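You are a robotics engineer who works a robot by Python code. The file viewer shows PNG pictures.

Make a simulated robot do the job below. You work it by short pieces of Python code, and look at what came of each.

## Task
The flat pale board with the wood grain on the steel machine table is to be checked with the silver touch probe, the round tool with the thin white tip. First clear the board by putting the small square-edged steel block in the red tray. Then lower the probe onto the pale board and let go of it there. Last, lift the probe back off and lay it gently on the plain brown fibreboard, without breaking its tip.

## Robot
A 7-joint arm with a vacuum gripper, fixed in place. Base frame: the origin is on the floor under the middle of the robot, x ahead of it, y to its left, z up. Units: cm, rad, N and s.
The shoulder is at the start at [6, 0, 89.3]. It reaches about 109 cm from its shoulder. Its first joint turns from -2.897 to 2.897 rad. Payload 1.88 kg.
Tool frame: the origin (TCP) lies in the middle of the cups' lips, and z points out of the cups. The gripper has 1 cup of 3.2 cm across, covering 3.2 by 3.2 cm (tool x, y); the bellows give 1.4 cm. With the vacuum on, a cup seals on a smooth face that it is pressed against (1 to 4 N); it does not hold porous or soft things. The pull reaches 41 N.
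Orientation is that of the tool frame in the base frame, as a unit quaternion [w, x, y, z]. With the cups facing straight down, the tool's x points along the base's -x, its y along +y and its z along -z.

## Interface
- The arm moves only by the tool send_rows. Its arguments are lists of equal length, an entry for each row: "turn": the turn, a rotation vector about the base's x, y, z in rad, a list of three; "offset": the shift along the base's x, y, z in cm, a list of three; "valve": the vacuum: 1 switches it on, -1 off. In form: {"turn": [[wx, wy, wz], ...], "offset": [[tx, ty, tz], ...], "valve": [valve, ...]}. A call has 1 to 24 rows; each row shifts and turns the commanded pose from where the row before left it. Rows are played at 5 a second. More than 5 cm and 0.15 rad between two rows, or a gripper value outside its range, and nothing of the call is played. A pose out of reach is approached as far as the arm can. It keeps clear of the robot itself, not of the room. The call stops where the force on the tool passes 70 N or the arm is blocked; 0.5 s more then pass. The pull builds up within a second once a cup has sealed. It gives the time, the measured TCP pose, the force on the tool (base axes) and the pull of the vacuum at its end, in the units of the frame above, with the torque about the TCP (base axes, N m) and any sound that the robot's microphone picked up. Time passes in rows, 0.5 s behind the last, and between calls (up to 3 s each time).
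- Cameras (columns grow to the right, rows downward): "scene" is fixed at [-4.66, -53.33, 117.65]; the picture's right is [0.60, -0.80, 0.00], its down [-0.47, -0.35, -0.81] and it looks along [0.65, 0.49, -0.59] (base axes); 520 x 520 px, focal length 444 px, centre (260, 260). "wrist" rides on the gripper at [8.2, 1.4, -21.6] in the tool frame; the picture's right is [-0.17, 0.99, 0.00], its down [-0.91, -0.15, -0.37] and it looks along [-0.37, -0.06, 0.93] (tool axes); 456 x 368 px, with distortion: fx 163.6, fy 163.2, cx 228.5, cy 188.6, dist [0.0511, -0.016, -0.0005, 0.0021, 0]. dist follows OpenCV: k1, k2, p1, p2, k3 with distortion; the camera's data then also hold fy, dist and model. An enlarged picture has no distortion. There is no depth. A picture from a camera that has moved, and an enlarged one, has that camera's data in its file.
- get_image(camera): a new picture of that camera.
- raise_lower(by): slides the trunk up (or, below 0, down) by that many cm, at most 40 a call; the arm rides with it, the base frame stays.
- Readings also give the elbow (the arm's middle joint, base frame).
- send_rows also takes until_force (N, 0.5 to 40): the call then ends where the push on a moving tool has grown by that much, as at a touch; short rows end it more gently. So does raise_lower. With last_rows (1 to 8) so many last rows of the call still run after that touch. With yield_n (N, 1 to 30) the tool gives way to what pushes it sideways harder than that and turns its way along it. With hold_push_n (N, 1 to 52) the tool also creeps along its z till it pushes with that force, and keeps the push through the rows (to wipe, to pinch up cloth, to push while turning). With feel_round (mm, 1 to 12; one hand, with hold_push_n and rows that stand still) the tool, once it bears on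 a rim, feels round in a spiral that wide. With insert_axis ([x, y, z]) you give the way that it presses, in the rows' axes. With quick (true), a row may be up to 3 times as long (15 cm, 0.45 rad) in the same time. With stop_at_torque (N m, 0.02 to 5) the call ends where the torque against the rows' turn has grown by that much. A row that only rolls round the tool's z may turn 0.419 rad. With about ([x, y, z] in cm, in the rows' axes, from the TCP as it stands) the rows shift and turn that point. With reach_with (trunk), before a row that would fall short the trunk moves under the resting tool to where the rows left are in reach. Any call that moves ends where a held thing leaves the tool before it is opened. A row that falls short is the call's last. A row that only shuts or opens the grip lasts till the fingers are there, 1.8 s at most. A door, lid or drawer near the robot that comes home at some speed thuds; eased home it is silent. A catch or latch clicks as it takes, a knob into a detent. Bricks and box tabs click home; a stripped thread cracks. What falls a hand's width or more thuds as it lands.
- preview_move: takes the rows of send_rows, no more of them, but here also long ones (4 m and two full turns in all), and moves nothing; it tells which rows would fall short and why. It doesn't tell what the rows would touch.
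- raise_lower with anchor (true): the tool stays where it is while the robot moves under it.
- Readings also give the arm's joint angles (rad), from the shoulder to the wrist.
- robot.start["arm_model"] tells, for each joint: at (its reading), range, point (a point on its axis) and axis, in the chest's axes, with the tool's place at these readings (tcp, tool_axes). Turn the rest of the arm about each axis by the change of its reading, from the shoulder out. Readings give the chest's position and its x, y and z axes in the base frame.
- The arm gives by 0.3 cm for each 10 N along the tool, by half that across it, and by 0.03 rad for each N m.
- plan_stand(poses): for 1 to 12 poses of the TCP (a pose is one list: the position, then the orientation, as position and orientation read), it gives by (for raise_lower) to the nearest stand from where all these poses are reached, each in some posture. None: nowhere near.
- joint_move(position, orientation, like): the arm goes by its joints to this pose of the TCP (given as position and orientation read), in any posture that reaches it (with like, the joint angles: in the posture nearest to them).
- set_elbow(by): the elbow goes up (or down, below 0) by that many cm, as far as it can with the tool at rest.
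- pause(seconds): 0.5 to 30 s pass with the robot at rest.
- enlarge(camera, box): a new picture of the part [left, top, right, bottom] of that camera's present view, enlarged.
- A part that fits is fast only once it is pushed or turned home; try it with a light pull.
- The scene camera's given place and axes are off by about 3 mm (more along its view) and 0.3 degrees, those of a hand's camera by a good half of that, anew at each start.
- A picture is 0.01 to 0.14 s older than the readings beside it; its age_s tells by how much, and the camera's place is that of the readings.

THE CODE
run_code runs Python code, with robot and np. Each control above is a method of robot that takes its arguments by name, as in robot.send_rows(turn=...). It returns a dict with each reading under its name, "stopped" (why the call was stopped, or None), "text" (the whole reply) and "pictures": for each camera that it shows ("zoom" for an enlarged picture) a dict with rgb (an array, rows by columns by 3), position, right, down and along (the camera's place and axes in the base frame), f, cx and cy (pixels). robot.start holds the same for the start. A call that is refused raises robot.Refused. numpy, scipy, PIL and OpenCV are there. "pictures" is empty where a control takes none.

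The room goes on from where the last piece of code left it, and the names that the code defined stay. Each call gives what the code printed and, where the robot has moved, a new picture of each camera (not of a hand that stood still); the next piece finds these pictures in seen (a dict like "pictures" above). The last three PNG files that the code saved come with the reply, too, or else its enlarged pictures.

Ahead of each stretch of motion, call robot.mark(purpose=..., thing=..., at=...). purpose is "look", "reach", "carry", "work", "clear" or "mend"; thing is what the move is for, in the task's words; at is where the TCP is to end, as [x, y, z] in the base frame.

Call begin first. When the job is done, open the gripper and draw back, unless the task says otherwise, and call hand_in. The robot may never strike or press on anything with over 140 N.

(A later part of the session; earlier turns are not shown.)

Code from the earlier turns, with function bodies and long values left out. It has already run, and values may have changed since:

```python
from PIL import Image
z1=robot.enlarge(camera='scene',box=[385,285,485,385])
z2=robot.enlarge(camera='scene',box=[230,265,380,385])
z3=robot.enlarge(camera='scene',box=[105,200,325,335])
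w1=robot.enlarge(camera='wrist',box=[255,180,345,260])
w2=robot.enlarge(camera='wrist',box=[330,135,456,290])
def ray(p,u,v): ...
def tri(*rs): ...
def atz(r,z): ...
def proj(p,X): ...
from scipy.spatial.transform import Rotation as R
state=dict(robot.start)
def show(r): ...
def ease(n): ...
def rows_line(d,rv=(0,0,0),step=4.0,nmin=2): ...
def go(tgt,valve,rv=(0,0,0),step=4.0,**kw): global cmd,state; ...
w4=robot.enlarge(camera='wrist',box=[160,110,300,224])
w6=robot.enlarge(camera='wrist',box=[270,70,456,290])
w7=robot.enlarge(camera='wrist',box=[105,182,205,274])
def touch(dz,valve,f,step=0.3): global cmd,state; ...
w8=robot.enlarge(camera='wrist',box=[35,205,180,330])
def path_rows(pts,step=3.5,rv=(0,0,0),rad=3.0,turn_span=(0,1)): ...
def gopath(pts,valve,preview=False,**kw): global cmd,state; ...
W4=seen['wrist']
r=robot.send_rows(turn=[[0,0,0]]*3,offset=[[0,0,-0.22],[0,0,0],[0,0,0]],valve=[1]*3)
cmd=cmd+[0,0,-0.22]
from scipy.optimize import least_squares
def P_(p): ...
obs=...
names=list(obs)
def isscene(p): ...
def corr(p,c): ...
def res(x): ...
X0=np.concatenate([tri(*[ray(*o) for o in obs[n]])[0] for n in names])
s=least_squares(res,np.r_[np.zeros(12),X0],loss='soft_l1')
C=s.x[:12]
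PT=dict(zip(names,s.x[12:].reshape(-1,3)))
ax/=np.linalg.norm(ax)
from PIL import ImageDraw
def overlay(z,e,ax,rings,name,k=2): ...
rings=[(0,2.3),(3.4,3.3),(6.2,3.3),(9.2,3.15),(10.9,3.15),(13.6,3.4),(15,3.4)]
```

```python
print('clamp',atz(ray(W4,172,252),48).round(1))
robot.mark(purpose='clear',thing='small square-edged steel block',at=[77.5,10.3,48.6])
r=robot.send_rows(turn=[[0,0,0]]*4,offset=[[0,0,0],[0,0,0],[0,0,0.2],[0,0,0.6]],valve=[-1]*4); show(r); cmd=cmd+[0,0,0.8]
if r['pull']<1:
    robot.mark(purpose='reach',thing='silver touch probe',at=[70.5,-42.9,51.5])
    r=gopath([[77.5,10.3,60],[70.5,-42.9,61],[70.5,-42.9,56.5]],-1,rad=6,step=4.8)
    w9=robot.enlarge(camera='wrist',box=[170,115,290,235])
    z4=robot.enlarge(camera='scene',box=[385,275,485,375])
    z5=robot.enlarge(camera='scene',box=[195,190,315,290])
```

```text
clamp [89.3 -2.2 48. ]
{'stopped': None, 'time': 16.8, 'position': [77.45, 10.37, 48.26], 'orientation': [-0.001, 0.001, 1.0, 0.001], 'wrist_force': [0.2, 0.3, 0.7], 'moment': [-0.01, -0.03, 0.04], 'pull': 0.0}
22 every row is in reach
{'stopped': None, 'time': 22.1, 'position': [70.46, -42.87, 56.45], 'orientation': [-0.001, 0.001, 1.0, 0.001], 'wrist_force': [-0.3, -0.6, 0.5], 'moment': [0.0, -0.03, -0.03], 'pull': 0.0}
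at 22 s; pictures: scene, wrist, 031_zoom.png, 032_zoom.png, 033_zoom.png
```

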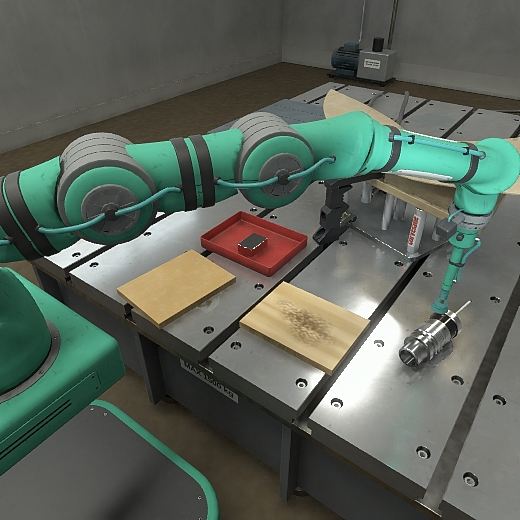

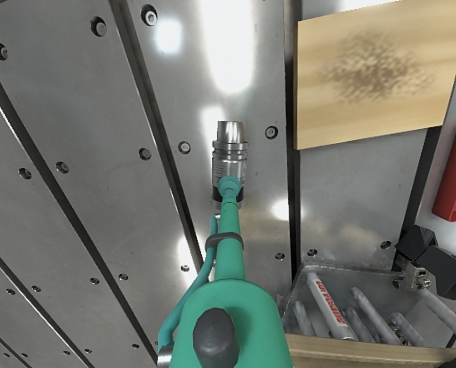

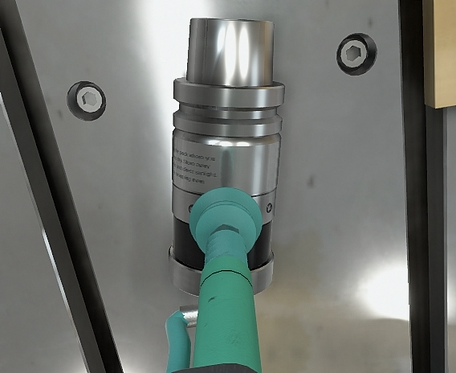

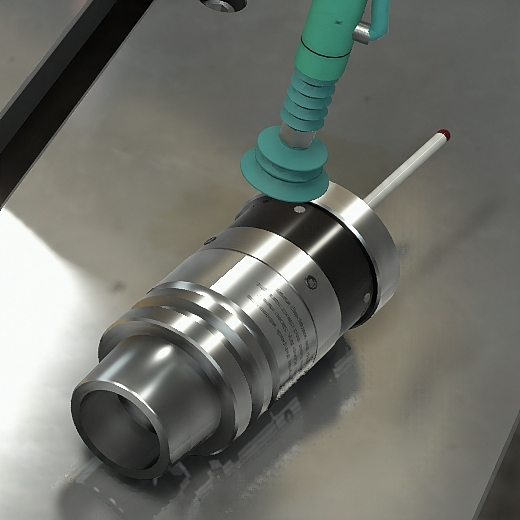

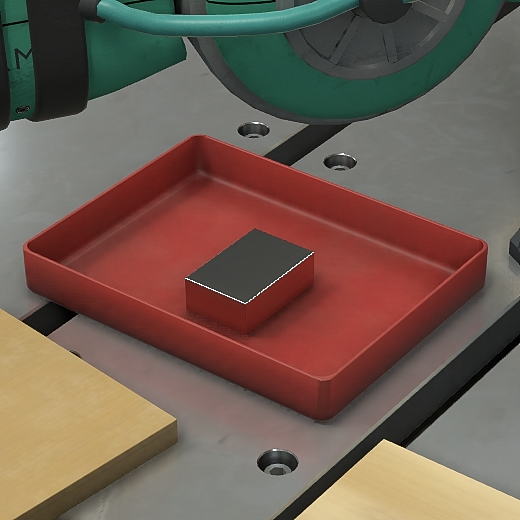

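```python
print(state['text'])
rings=[(0,2.25),(3.0,3.15),(5.8,3.1),(8.4,3.07),(10.8,3.07),(13.3,3.35),(15,3.35)]
overlay(w9,PT['end'],ax,rings,'p_a.png',k=3)
for c_ in (C,np.zeros(12)):
    p=corr(w9,c_)
    print('tcp in wrist',proj(p,state['position']),'scene',proj(corr(z4,c_),state['position']))
    l=atz(ray(p,172,186),48.6); rr=atz(ray(p,277,191),48.6); m=(l+rr)/2
    d=m-PT['end']; print(m,np.linalg.norm(l-rr),d@ax,d-ax*(d@ax))
```

```text
time: 22.1
position: [70.46, -42.87, 56.45]
orientation: [-0.001, 0.001, 1.0, 0.001]
wrist_force: [-0.3, -0.6, 0.5]
moment: [0.0, -0.03, -0.03]
pull: 0.0
joint angles: [0.588, 1.354, -0.009, 0.51, -0.449, 1.532, -1.037]
elbow: [38.71, -22.13, 94.1]
joints allow a turn about the tool's z of: [4.014, -1.92]
trunk travel left (down, up): [-33.6, 25.4]
chest position: [0.12, -0.02, 89.32]
chest axes: [[1.0, 0.0, -0.001], [0.0, 1.0, 0.0005], [0.001, -0.0005, 1.0]]
tcp in wrist [[224.71494873 216.14452262]] scene [[281.7606537 179.3640179]]
[ 71.63450327 -43.05128482  48.6       ] 6.335007002948179 9.554050964054786 [ 0.02199029  0.10113113 -0.01569659]
tcp in wrist [[226.4621084 218.0644743]] scene [[297.03399353 194.39255194]]
[ 71.50325416 -43.10463842  48.6       ] 6.337333696441557 9.436882423810038 [ 0.00529072  0.02329819 -0.01293459]
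at 22 s; pictures: p_a.png
```

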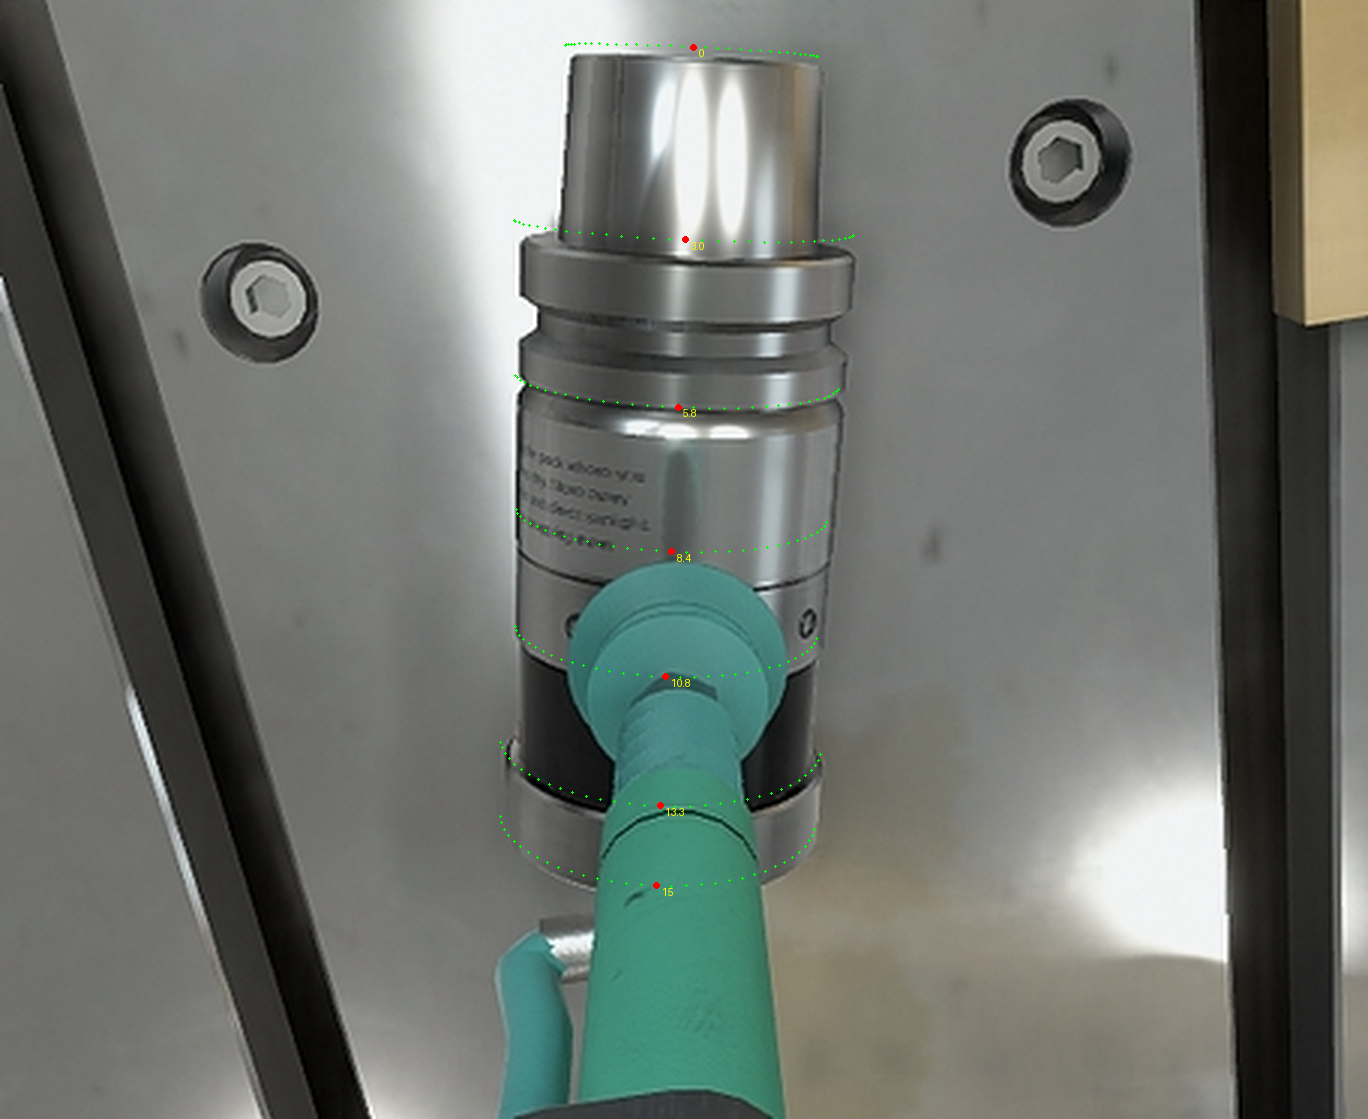

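```python
robot.mark(purpose='reach',thing='silver touch probe',at=[70.65,-42.93,51.4])
r=go([70.65,-42.93,52.8],-1,step=2.0)
r=touch(-2.2,1,3.0,step=0.2)
z6=robot.enlarge(camera='scene',box=[385,275,485,375])
```

```text
{'stopped': None, 'time': 23.2, 'position': [70.78, -42.89, 52.62], 'orientation': [-0.002, 0.001, 1.0, 0.001], 'wrist_force': [0.5, 0.5, 0.4], 'moment': [0.0, 0.01, 0.01], 'pull': 0.0}
time: 25.2
position: [70.82, -42.96, 51.19]
orientation: [0.001, 0.0, 1.0, -0.001]
wrist_force: [-2.3, 1.3, 0.2]
moment: [-0.11, -0.17, 0.0]
pull: 39.9
joint angles: [0.586, 1.471, -0.024, 0.433, -0.436, 1.497, -1.021]
elbow: [39.13, -22.13, 89.62]
joints allow a turn about the tool's z of: [4.014, -1.92]
trunk travel left (down, up): [-33.6, 25.4]
chest position: [-0.16, 0.01, 89.24]
chest axes: [[1.0, 0.0, 0.0004], [0.0, 1.0, -0.0002], [-0.0004, 0.0002, 1.0]]
stopped in row 8: the force on the tool changed by as much as was asked; the commanded pose now lies on the row's line, as far along as the tool got
at 25 s; pictures: scene, wrist, 037_zoom.png
```

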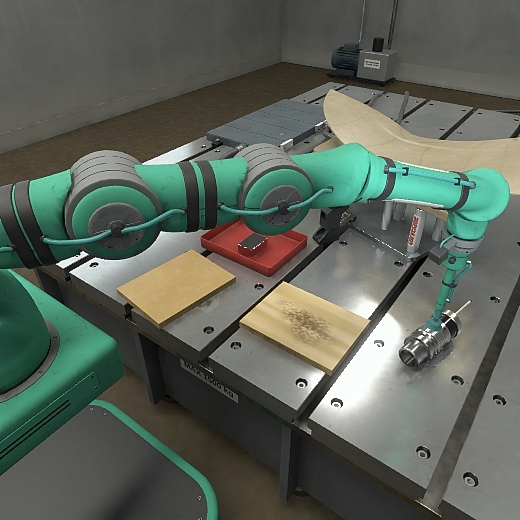

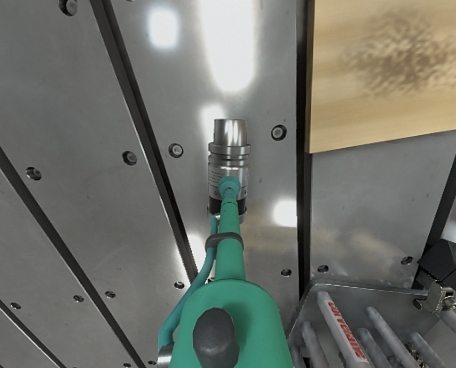

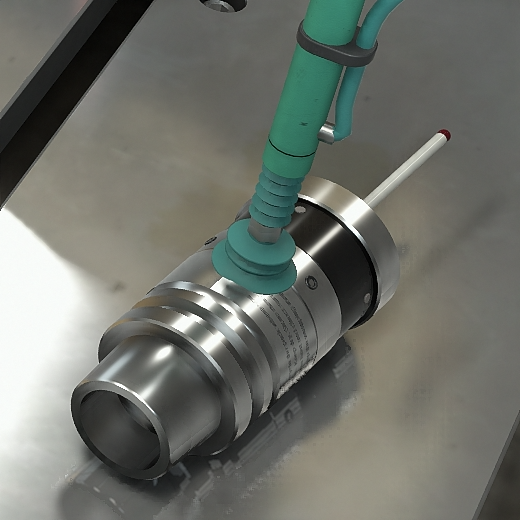

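```python
cmd=np.array([70.65,-42.93,51.2])
robot.mark(purpose='carry',thing='silver touch probe',at=[59.8,-17.8,53.0])
r=go([70.65,-42.93,53.4],1,step=0.7)
z7=robot.enlarge(camera='scene',box=[385,275,485,375])
```

```text
{'stopped': None, 'time': 27.1, 'position': [70.56, -42.99, 53.5], 'orientation': [-0.001, 0.0, 1.0, 0.001], 'wrist_force': [0.4, -1.2, -17.2], 'moment': [-0.02, -0.03, -0.01], 'pull': 40.9}
at 27 s; pictures: scene, wrist, 040_zoom.png
```

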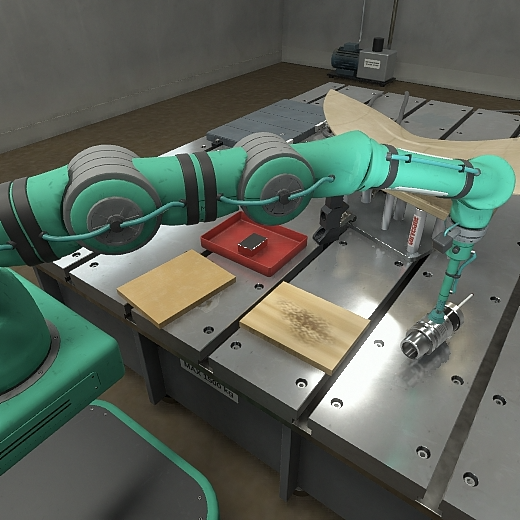

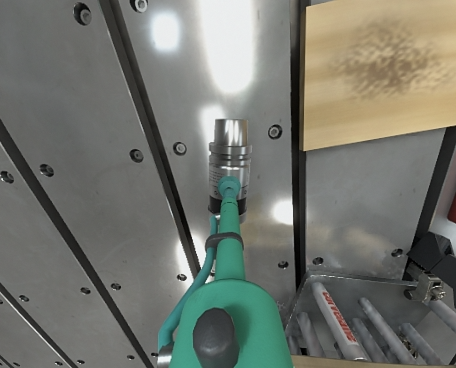

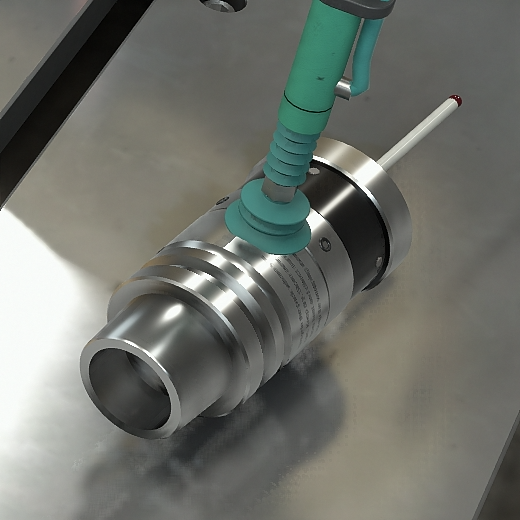

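```python
robot.mark(purpose='carry',thing='silver touch probe',at=[59.0,-15.5,53.0])
r=gopath([[70.65,-42.93,57.5],[59.0,-15.5,57.5],[59.0,-15.5,54.4]],1,rad=3.5,step=2.6,rv=(0,0,np.radians(-44)),turn_span=(0.1,0.9))
z8=robot.enlarge(camera='scene',box=[230,245,380,385])
```

```text
22 every row is in reach
{'stopped': None, 'time': 31.8, 'position': [59.08, -15.5, 54.42], 'orientation': [-0.003, 0.372, 0.928, 0.0], 'wrist_force': [0.1, -0.9, -16.2], 'moment': [-0.04, -0.04, -0.03], 'pull': 40.7}
at 32 s; pictures: scene, wrist, 044_zoom.png
```

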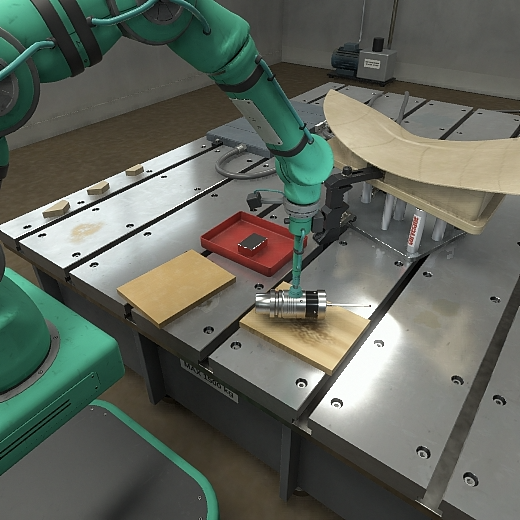

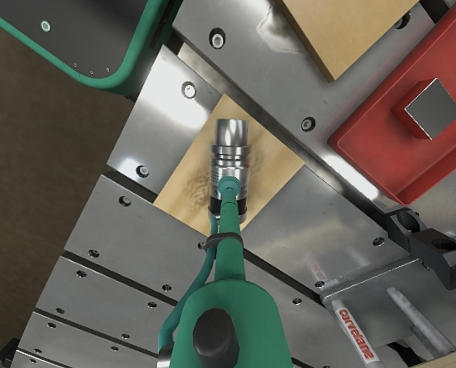

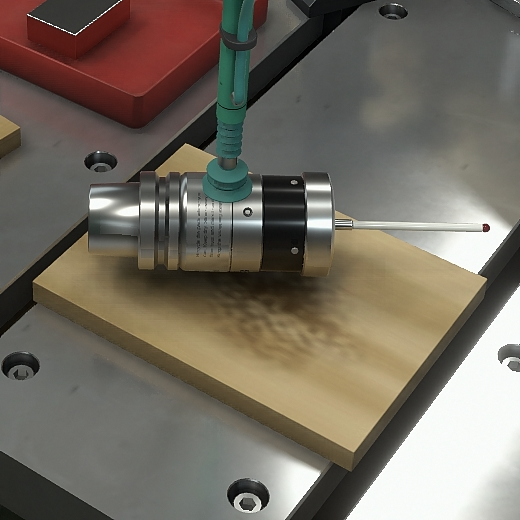

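```python
r=touch(-2.6,1,15,step=0.13)
```

```text
time: 35.5
position: [59.02, -15.37, 53.05]
orientation: [0.001, 0.377, 0.926, -0.003]
wrist_force: [0.0, 0.7, -13.3]
moment: [-0.05, -0.04, 0.01]
pull: 40.7
joint angles: [0.281, 0.51, 0.585, 1.408, -0.199, 0.74, 0.305]
elbow: [34.17, -8.36, 112.19]
joints allow a turn about the tool's z of: [2.618, -3.316]
trunk travel left (down, up): [-33.6, 25.4]
chest position: [0.04, 0.08, 89.15]
chest axes: [[1.0, -0.0001, -0.0001], [0.0001, 1.0, -0.0002], [0.0001, 0.0002, 1.0]]
stopped in row 16: the force on the tool changed by as much as was asked; the commanded pose now lies on the row's line, as far along as the tool got
at 36 s; pictures: scene, wrist
```

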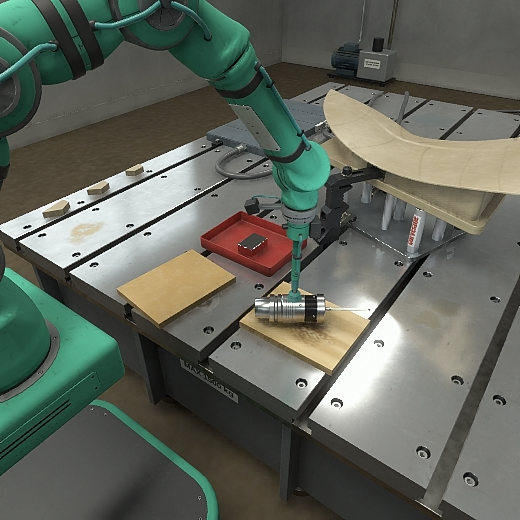

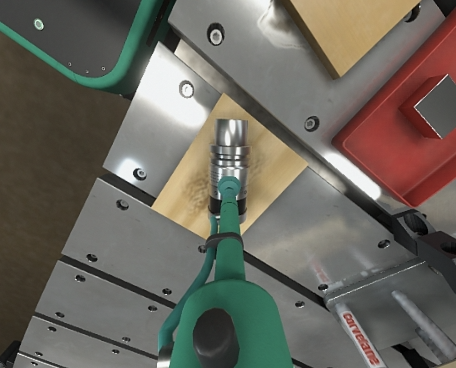

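```python
r=robot.send_rows(turn=[[0,0,0]]*4,offset=[[0,0,-0.22],[0,0,-0.18],[0,0,0],[0,0,0]],valve=[1]*4); print(r['text'])
z9=robot.enlarge(camera='scene',box=[230,245,380,385])
```

```text
time: 36.5
position: [59.12, -15.43, 53.31]
orientation: [0.001, 0.377, 0.926, -0.003]
wrist_force: [-1.3, 1.9, -6.8]
mean force: [-0.91, 2.17, -8.58]
moment: [-0.09, 0.02, -0.03]
pull: 40.8
joint angles: [0.281, 0.513, 0.583, 1.405, -0.201, 0.742, 0.305]
elbow: [33.9, -7.75, 112.02]
joints allow a turn about the tool's z of: [2.618, -3.316]
trunk travel left (down, up): [-33.6, 25.4]
chest position: [-0.09, 0.01, 89.37]
chest axes: [[1.0, 0.0, 0.0002], [0.0, 1.0, -0.0003], [-0.0002, 0.0003, 1.0]]
at 37 s; pictures: scene, wrist, 049_zoom.png
```

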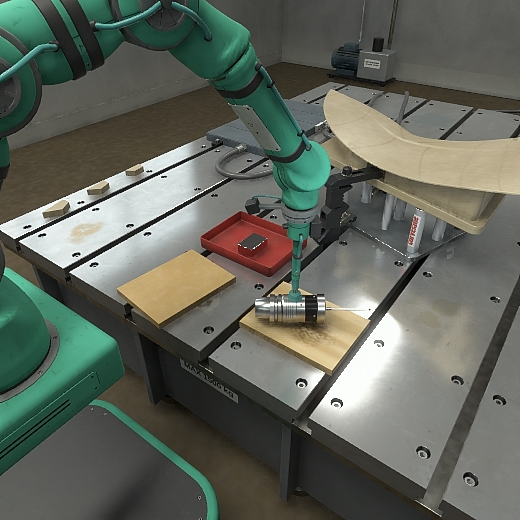

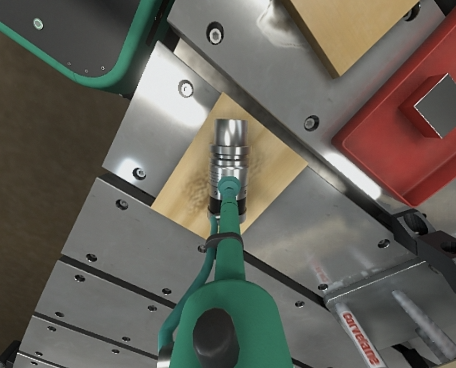

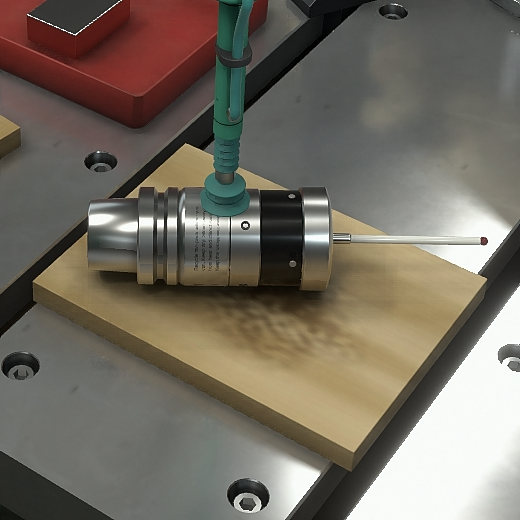

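```python
robot.mark(purpose='clear',thing='silver touch probe',at=[59.0,-15.5,56.5])
r=robot.send_rows(turn=[[0,0,0]]*11,offset=[[0,0,dz] for dz in [-0.17,0,0,0,0,0.2,0.5,0.9,1.2,0.9,0.4]],valve=[1,1]+[-1]*9); print(r['text'])
za=robot.enlarge(camera='scene',box=[230,245,380,385])
r=robot.pause(seconds=1.0); show(r)
zb=robot.enlarge(camera='scene',box=[230,245,380,385])
wb=robot.enlarge(camera='wrist',box=[170,105,290,225])
```

```text
time: 39.6
position: [59.05, -15.53, 56.74]
orientation: [-0.002, 0.377, 0.926, 0.0]
wrist_force: [0.5, 0.3, -0.3]
moment: [-0.01, 0.02, 0.02]
pull: 0.0
joint angles: [0.284, 0.459, 0.557, 1.429, -0.211, 0.813, 0.274]
elbow: [32.46, -7.7, 114.15]
joints allow a turn about the tool's z of: [2.618, -3.142]
trunk travel left (down, up): [-33.6, 25.4]
chest position: [0.05, 0.06, 89.28]
chest axes: [[1.0, 0.0, -0.0007], [0.0, 1.0, 0.0], [0.0007, 0.0, 1.0]]
{'stopped': None, 'time': 40.6, 'position': [59.09, -15.54, 56.74], 'orientation': [-0.002, 0.377, 0.926, 0.0], 'wrist_force': [-1.0, 0.3, 0.3], 'moment': [-0.01, -0.03, -0.01], 'pull': 0.1}
at 41 s; pictures: scene, wrist, 052_zoom.png, 054_zoom.png, 055_zoom.png
```

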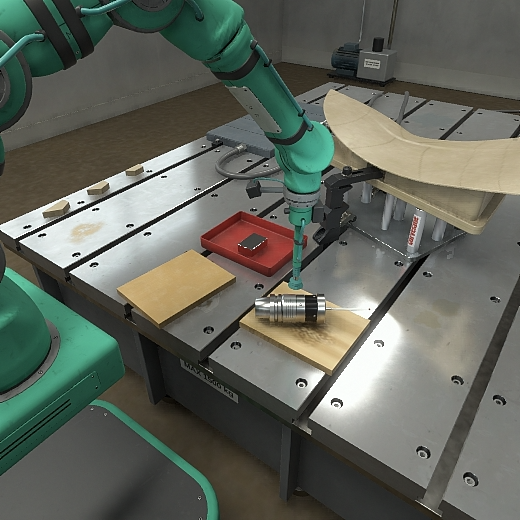

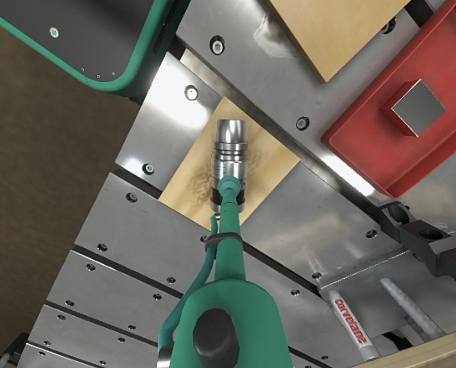

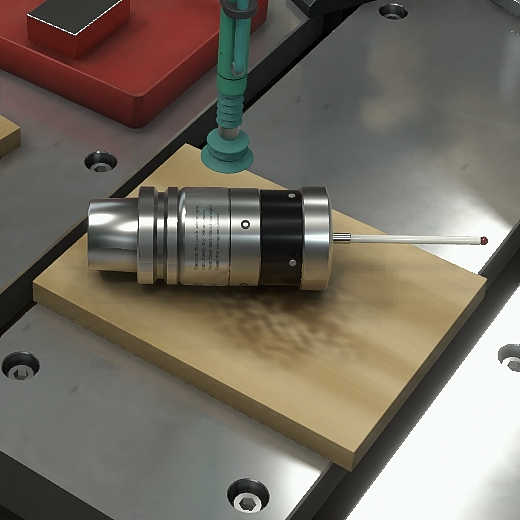

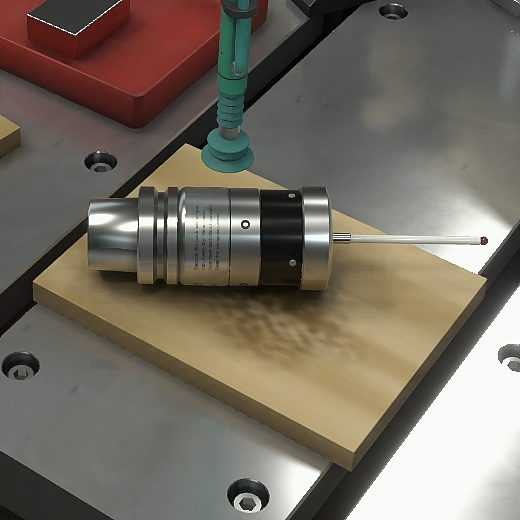

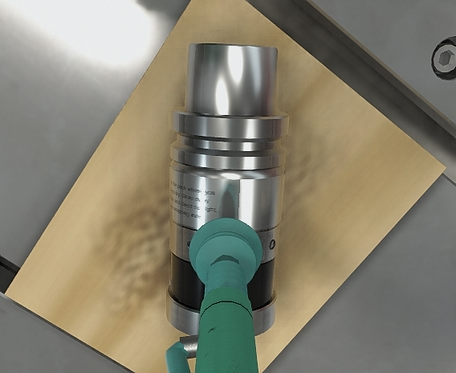

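```python
r=robot.pause(seconds=1.5)
wb=robot.enlarge(camera='wrist',box=[170,105,290,225])
for c_ in (C,np.zeros(12)):
    p=corr(wb,c_)
    m=(atz(ray(p,169,222),50.4)+atz(ray(p,281,227),50.4))/2
    a2=np.array([np.cos(np.radians(-56)),np.sin(np.radians(-56)),0])
    print(m, m-0.85*a2)
cmd=np.array([59.05,-15.52,56.74])
robot.mark(purpose='reach',thing='silver touch probe',at=[59.08,-15.45,53.1])
r=go([59.08,-15.45,54.4],-1,step=2.0)
r=touch(-2.2,1,3.0,step=0.2)
zc=robot.enlarge(camera='scene',box=[230,245,380,385])
```

```text
[ 59.69667421 -16.1910679   50.4       ] [ 59.22136024 -15.48638596  50.4       ]
[ 59.56807734 -16.14290225  50.4       ] [ 59.09276337 -15.43822031  50.4       ]
{'stopped': None, 'time': 42.8, 'position': [59.0, -15.36, 54.26], 'orientation': [-0.003, 0.378, 0.926, 0.0], 'wrist_force': [0.5, 0.1, -0.4], 'moment': [-0.02, -0.01, 0.0], 'pull': 0.0}
time: 44.9
position: [58.98, -15.41, 53.24]
orientation: [-0.002, 0.373, 0.928, -0.001]
wrist_force: [1.1, -0.9, -0.3]
moment: [-0.03, -0.02, -0.03]
pull: 41.1
joint angles: [0.283, 0.517, 0.581, 1.401, -0.195, 0.752, 0.286]
elbow: [34.3, -8.01, 112.23]
joints allow a turn about the tool's z of: [2.618, -3.316]
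trunk travel left (down, up): [-33.6, 25.4]
chest position: [-0.06, 0.05, 89.1]
chest axes: [[1.0, 0.0, 0.0002], [0.0, 1.0, -0.0002], [-0.0002, 0.0002, 1.0]]
stopped in row 8: the force on the tool changed by as much as was asked; the commanded pose now lies on the row's line, as far along as the tool got
at 45 s; pictures: scene, wrist, 058_zoom.png, 061_zoom.png
```

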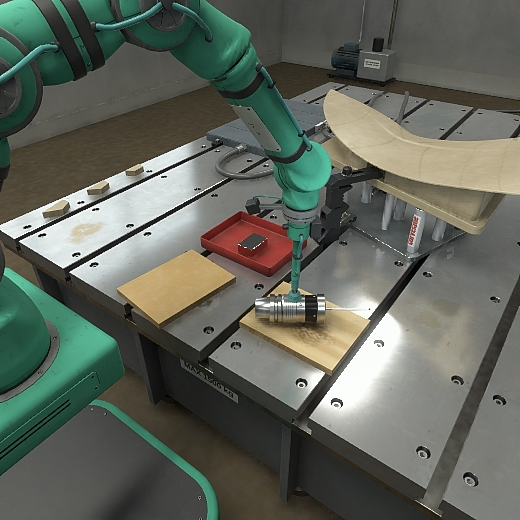

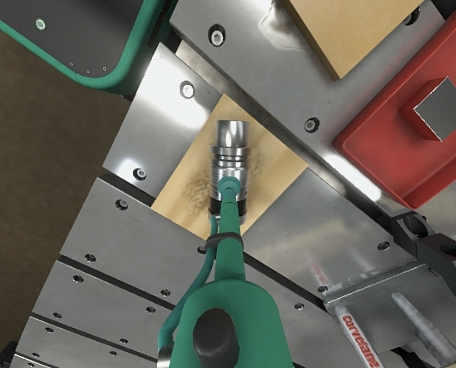

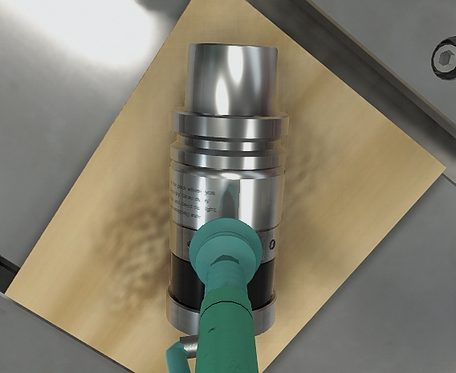

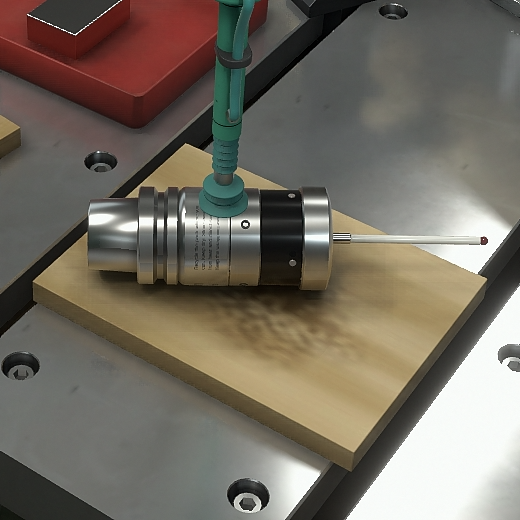

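```python
cmd=np.array([59.08,-15.45,53.24])
robot.mark(purpose='carry',thing='silver touch probe',at=[49.7,16.8,53.0])
r=gopath([[59.08,-15.45,57.8],[49.7,16.8,57.8],[49.7,16.8,54.4]],1,rad=3.0,step=2.7,rv=(0,0,np.radians(21)),turn_span=(0.2,0.85))
zd=robot.enlarge(camera='scene',box=[105,205,245,335])
```

```text
23 every row is in reach
{'stopped': None, 'time': 49.8, 'position': [49.7, 16.82, 54.36], 'orientation': [-0.002, 0.2, 0.98, 0.002], 'wrist_force': [-0.1, -0.4, -17.1], 'moment': [-0.03, -0.03, -0.03], 'pull': 40.3}
at 50 s; pictures: scene, wrist, 065_zoom.png
```

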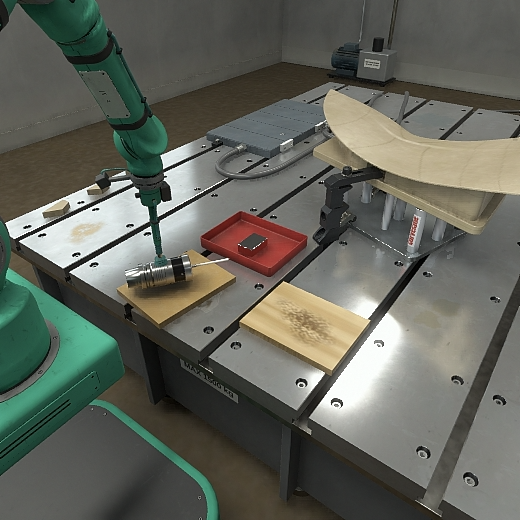

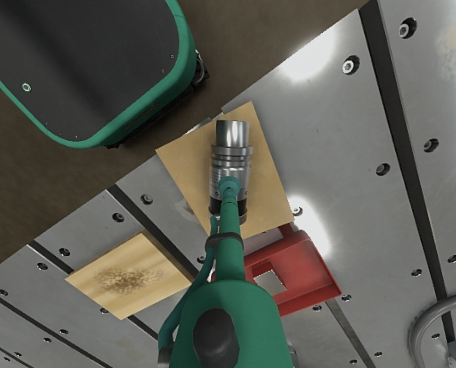

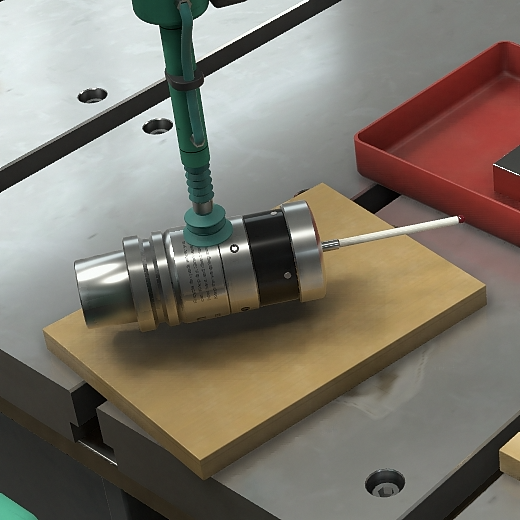

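```python
r=touch(-2.8,1,15,step=0.13)
if r['stopped']:
    d=float(np.clip(-r['wrist_force'][2]*0.045+0.03,0,0.7))
    r=robot.send_rows(turn=[[0,0,0]]*5,offset=[[0,0,-d*k] for k in (0.4,0.35,0.25,0,0)],valve=[1]*5); print(r['text'])
ze=robot.enlarge(camera='scene',box=[105,205,245,335])
```

```text
time: 53.4
position: [49.65, 16.85, 53.23]
orientation: [-0.002, 0.2, 0.98, 0.001]
wrist_force: [-0.9, 0.0, -13.4]
moment: [0.0, 0.0, -0.01]
pull: 40.7
joint angles: [-0.365, 0.304, 0.709, 1.623, -0.141, 0.592, 0.606]
elbow: [29.35, 8.99, 115.31]
joints allow a turn about the tool's z of: [2.269, -3.491]
trunk travel left (down, up): [-33.6, 25.4]
chest position: [-0.05, 0.08, 89.09]
chest axes: [[1.0, 0.0, 0.0], [0.0, 1.0, -0.0006], [0.0, 0.0006, 1.0]]
stopped in row 16: the force on the tool changed by as much as was asked; the commanded pose now lies on the row's line, as far along as the tool got
time: 54.5
position: [49.69, 16.86, 53.18]
orientation: [-0.002, 0.2, 0.98, 0.002]
wrist_force: [-3.8, -0.9, 0.1]
mean force: [-3.52, -0.07, -0.3]
moment: [-0.01, 0.06, -0.02]
pull: 40.7
joint angles: [-0.363, 0.305, 0.709, 1.621, -0.138, 0.588, 0.604]
elbow: [29.02, 8.83, 115.25]
joints allow a turn about the tool's z of: [2.269, -3.491]
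trunk travel left (down, up): [-33.6, 25.4]
chest position: [-0.11, 0.07, 89.11]
chest axes: [[1.0, 0.0001, 0.0006], [-0.0001, 1.0, -0.0004], [-0.0006, 0.0004, 1.0]]
at 55 s; pictures: scene, wrist, 069_zoom.png
```

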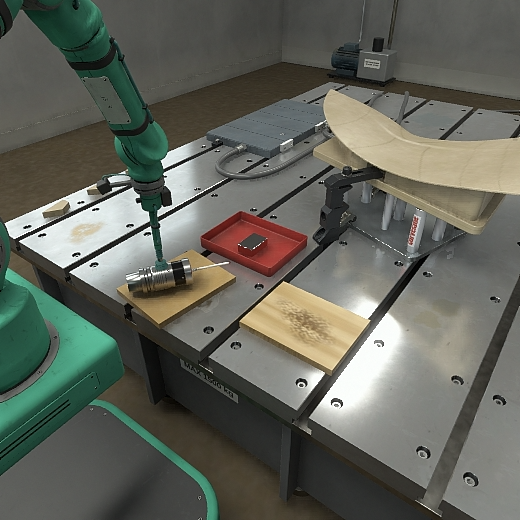

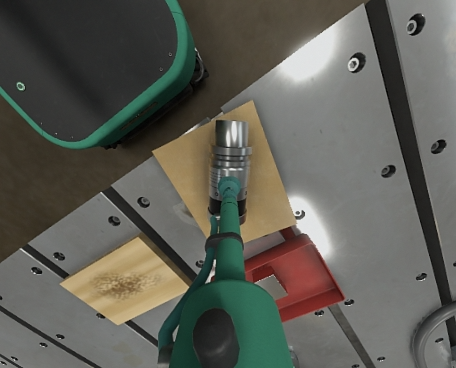

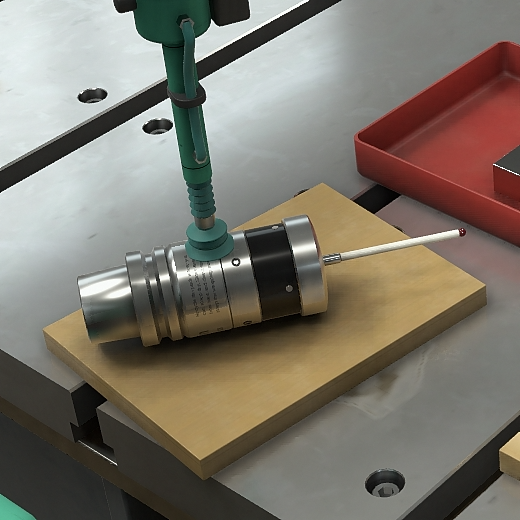

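```python
robot.mark(purpose='clear',thing='silver touch probe',at=[49.7,16.8,70.5])
dzs=[0,0,0,0,0.2,0.5,1.0,2.0,3.0,3.6,3.4,2.4,1.3,0.4]
r=robot.send_rows(turn=[[0,0,0]]*15,offset=[[-0.04,0,0.03]]+[[0,0,dz] for dz in dzs],valve=[1,1]+[-1]*13); print(r['text'])
zf=robot.enlarge(camera='scene',box=[105,205,245,335])
r=robot.pause(seconds=2.0); show(r)
zg=robot.enlarge(camera='scene',box=[105,205,245,335])
zh=robot.enlarge(camera='scene',box=[105,180,380,385])
```

```text
time: 58.4
position: [49.6, 16.85, 70.37]
orientation: [0.001, 0.199, 0.98, -0.001]
wrist_force: [0.1, -0.2, 0.0]
moment: [0.0, -0.02, 0.01]
pull: 0.1
joint angles: [-0.37, 0.061, 0.524, 1.71, -0.267, 0.986, 0.511]
elbow: [20.34, 5.77, 123.47]
joints allow a turn about the tool's z of: [2.443, -3.491]
trunk travel left (down, up): [-33.6, 25.4]
chest position: [-0.01, 0.09, 89.1]
chest axes: [[1.0, 0.0, -0.0004], [0.0, 1.0, -0.0006], [0.0004, 0.0006, 1.0]]
{'stopped': None, 'time': 60.4, 'position': [49.63, 16.89, 70.38], 'orientation': [0.002, 0.199, 0.98, -0.001], 'wrist_force': [0.1, -0.1, 0.0], 'moment': [0.02, 0.01, 0.0], 'pull': 0.0}
at 60 s; pictures: scene, wrist, 072_zoom.png, 074_zoom.png, 075_zoom.png
```

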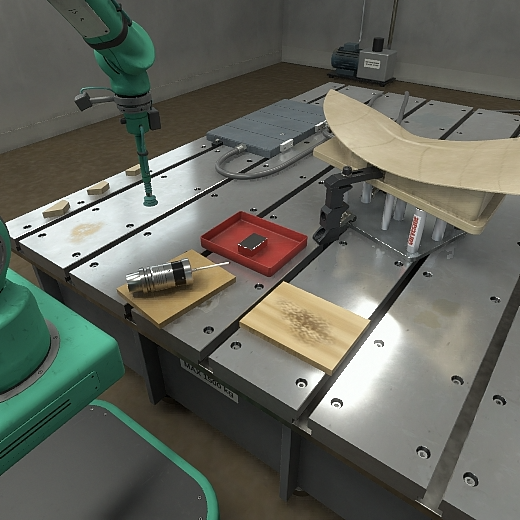

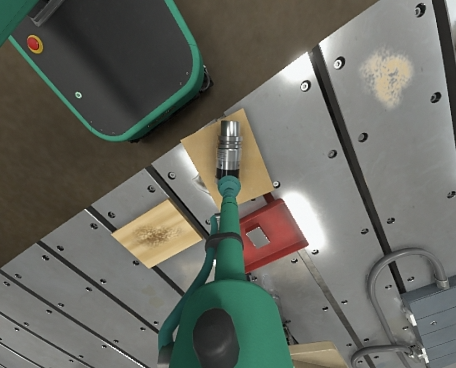

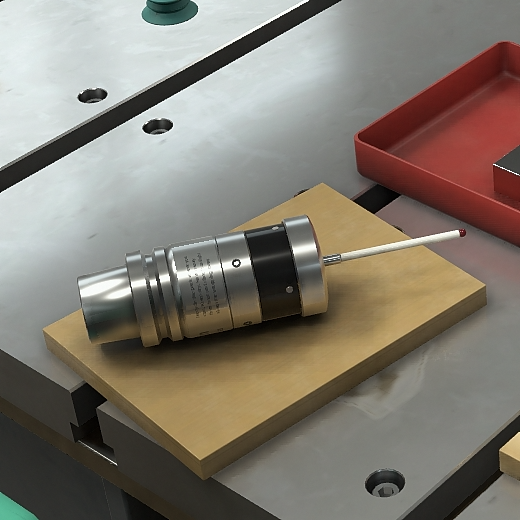

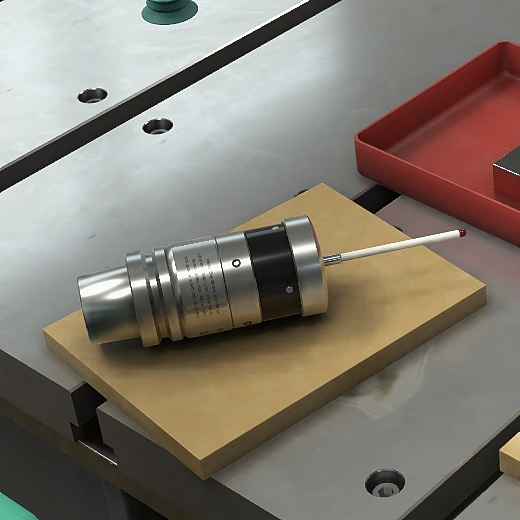

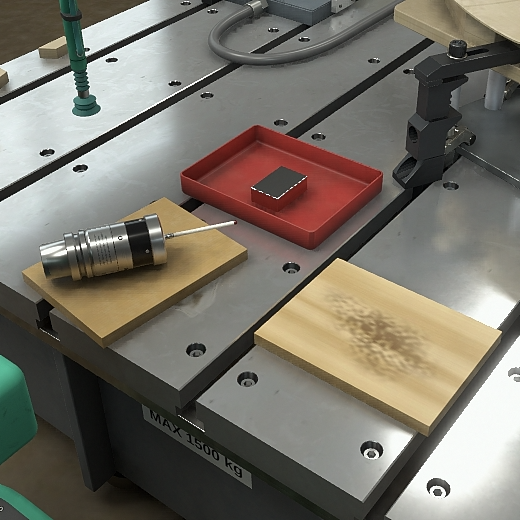

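Request:
hand_in()

```text
Handed in.
```

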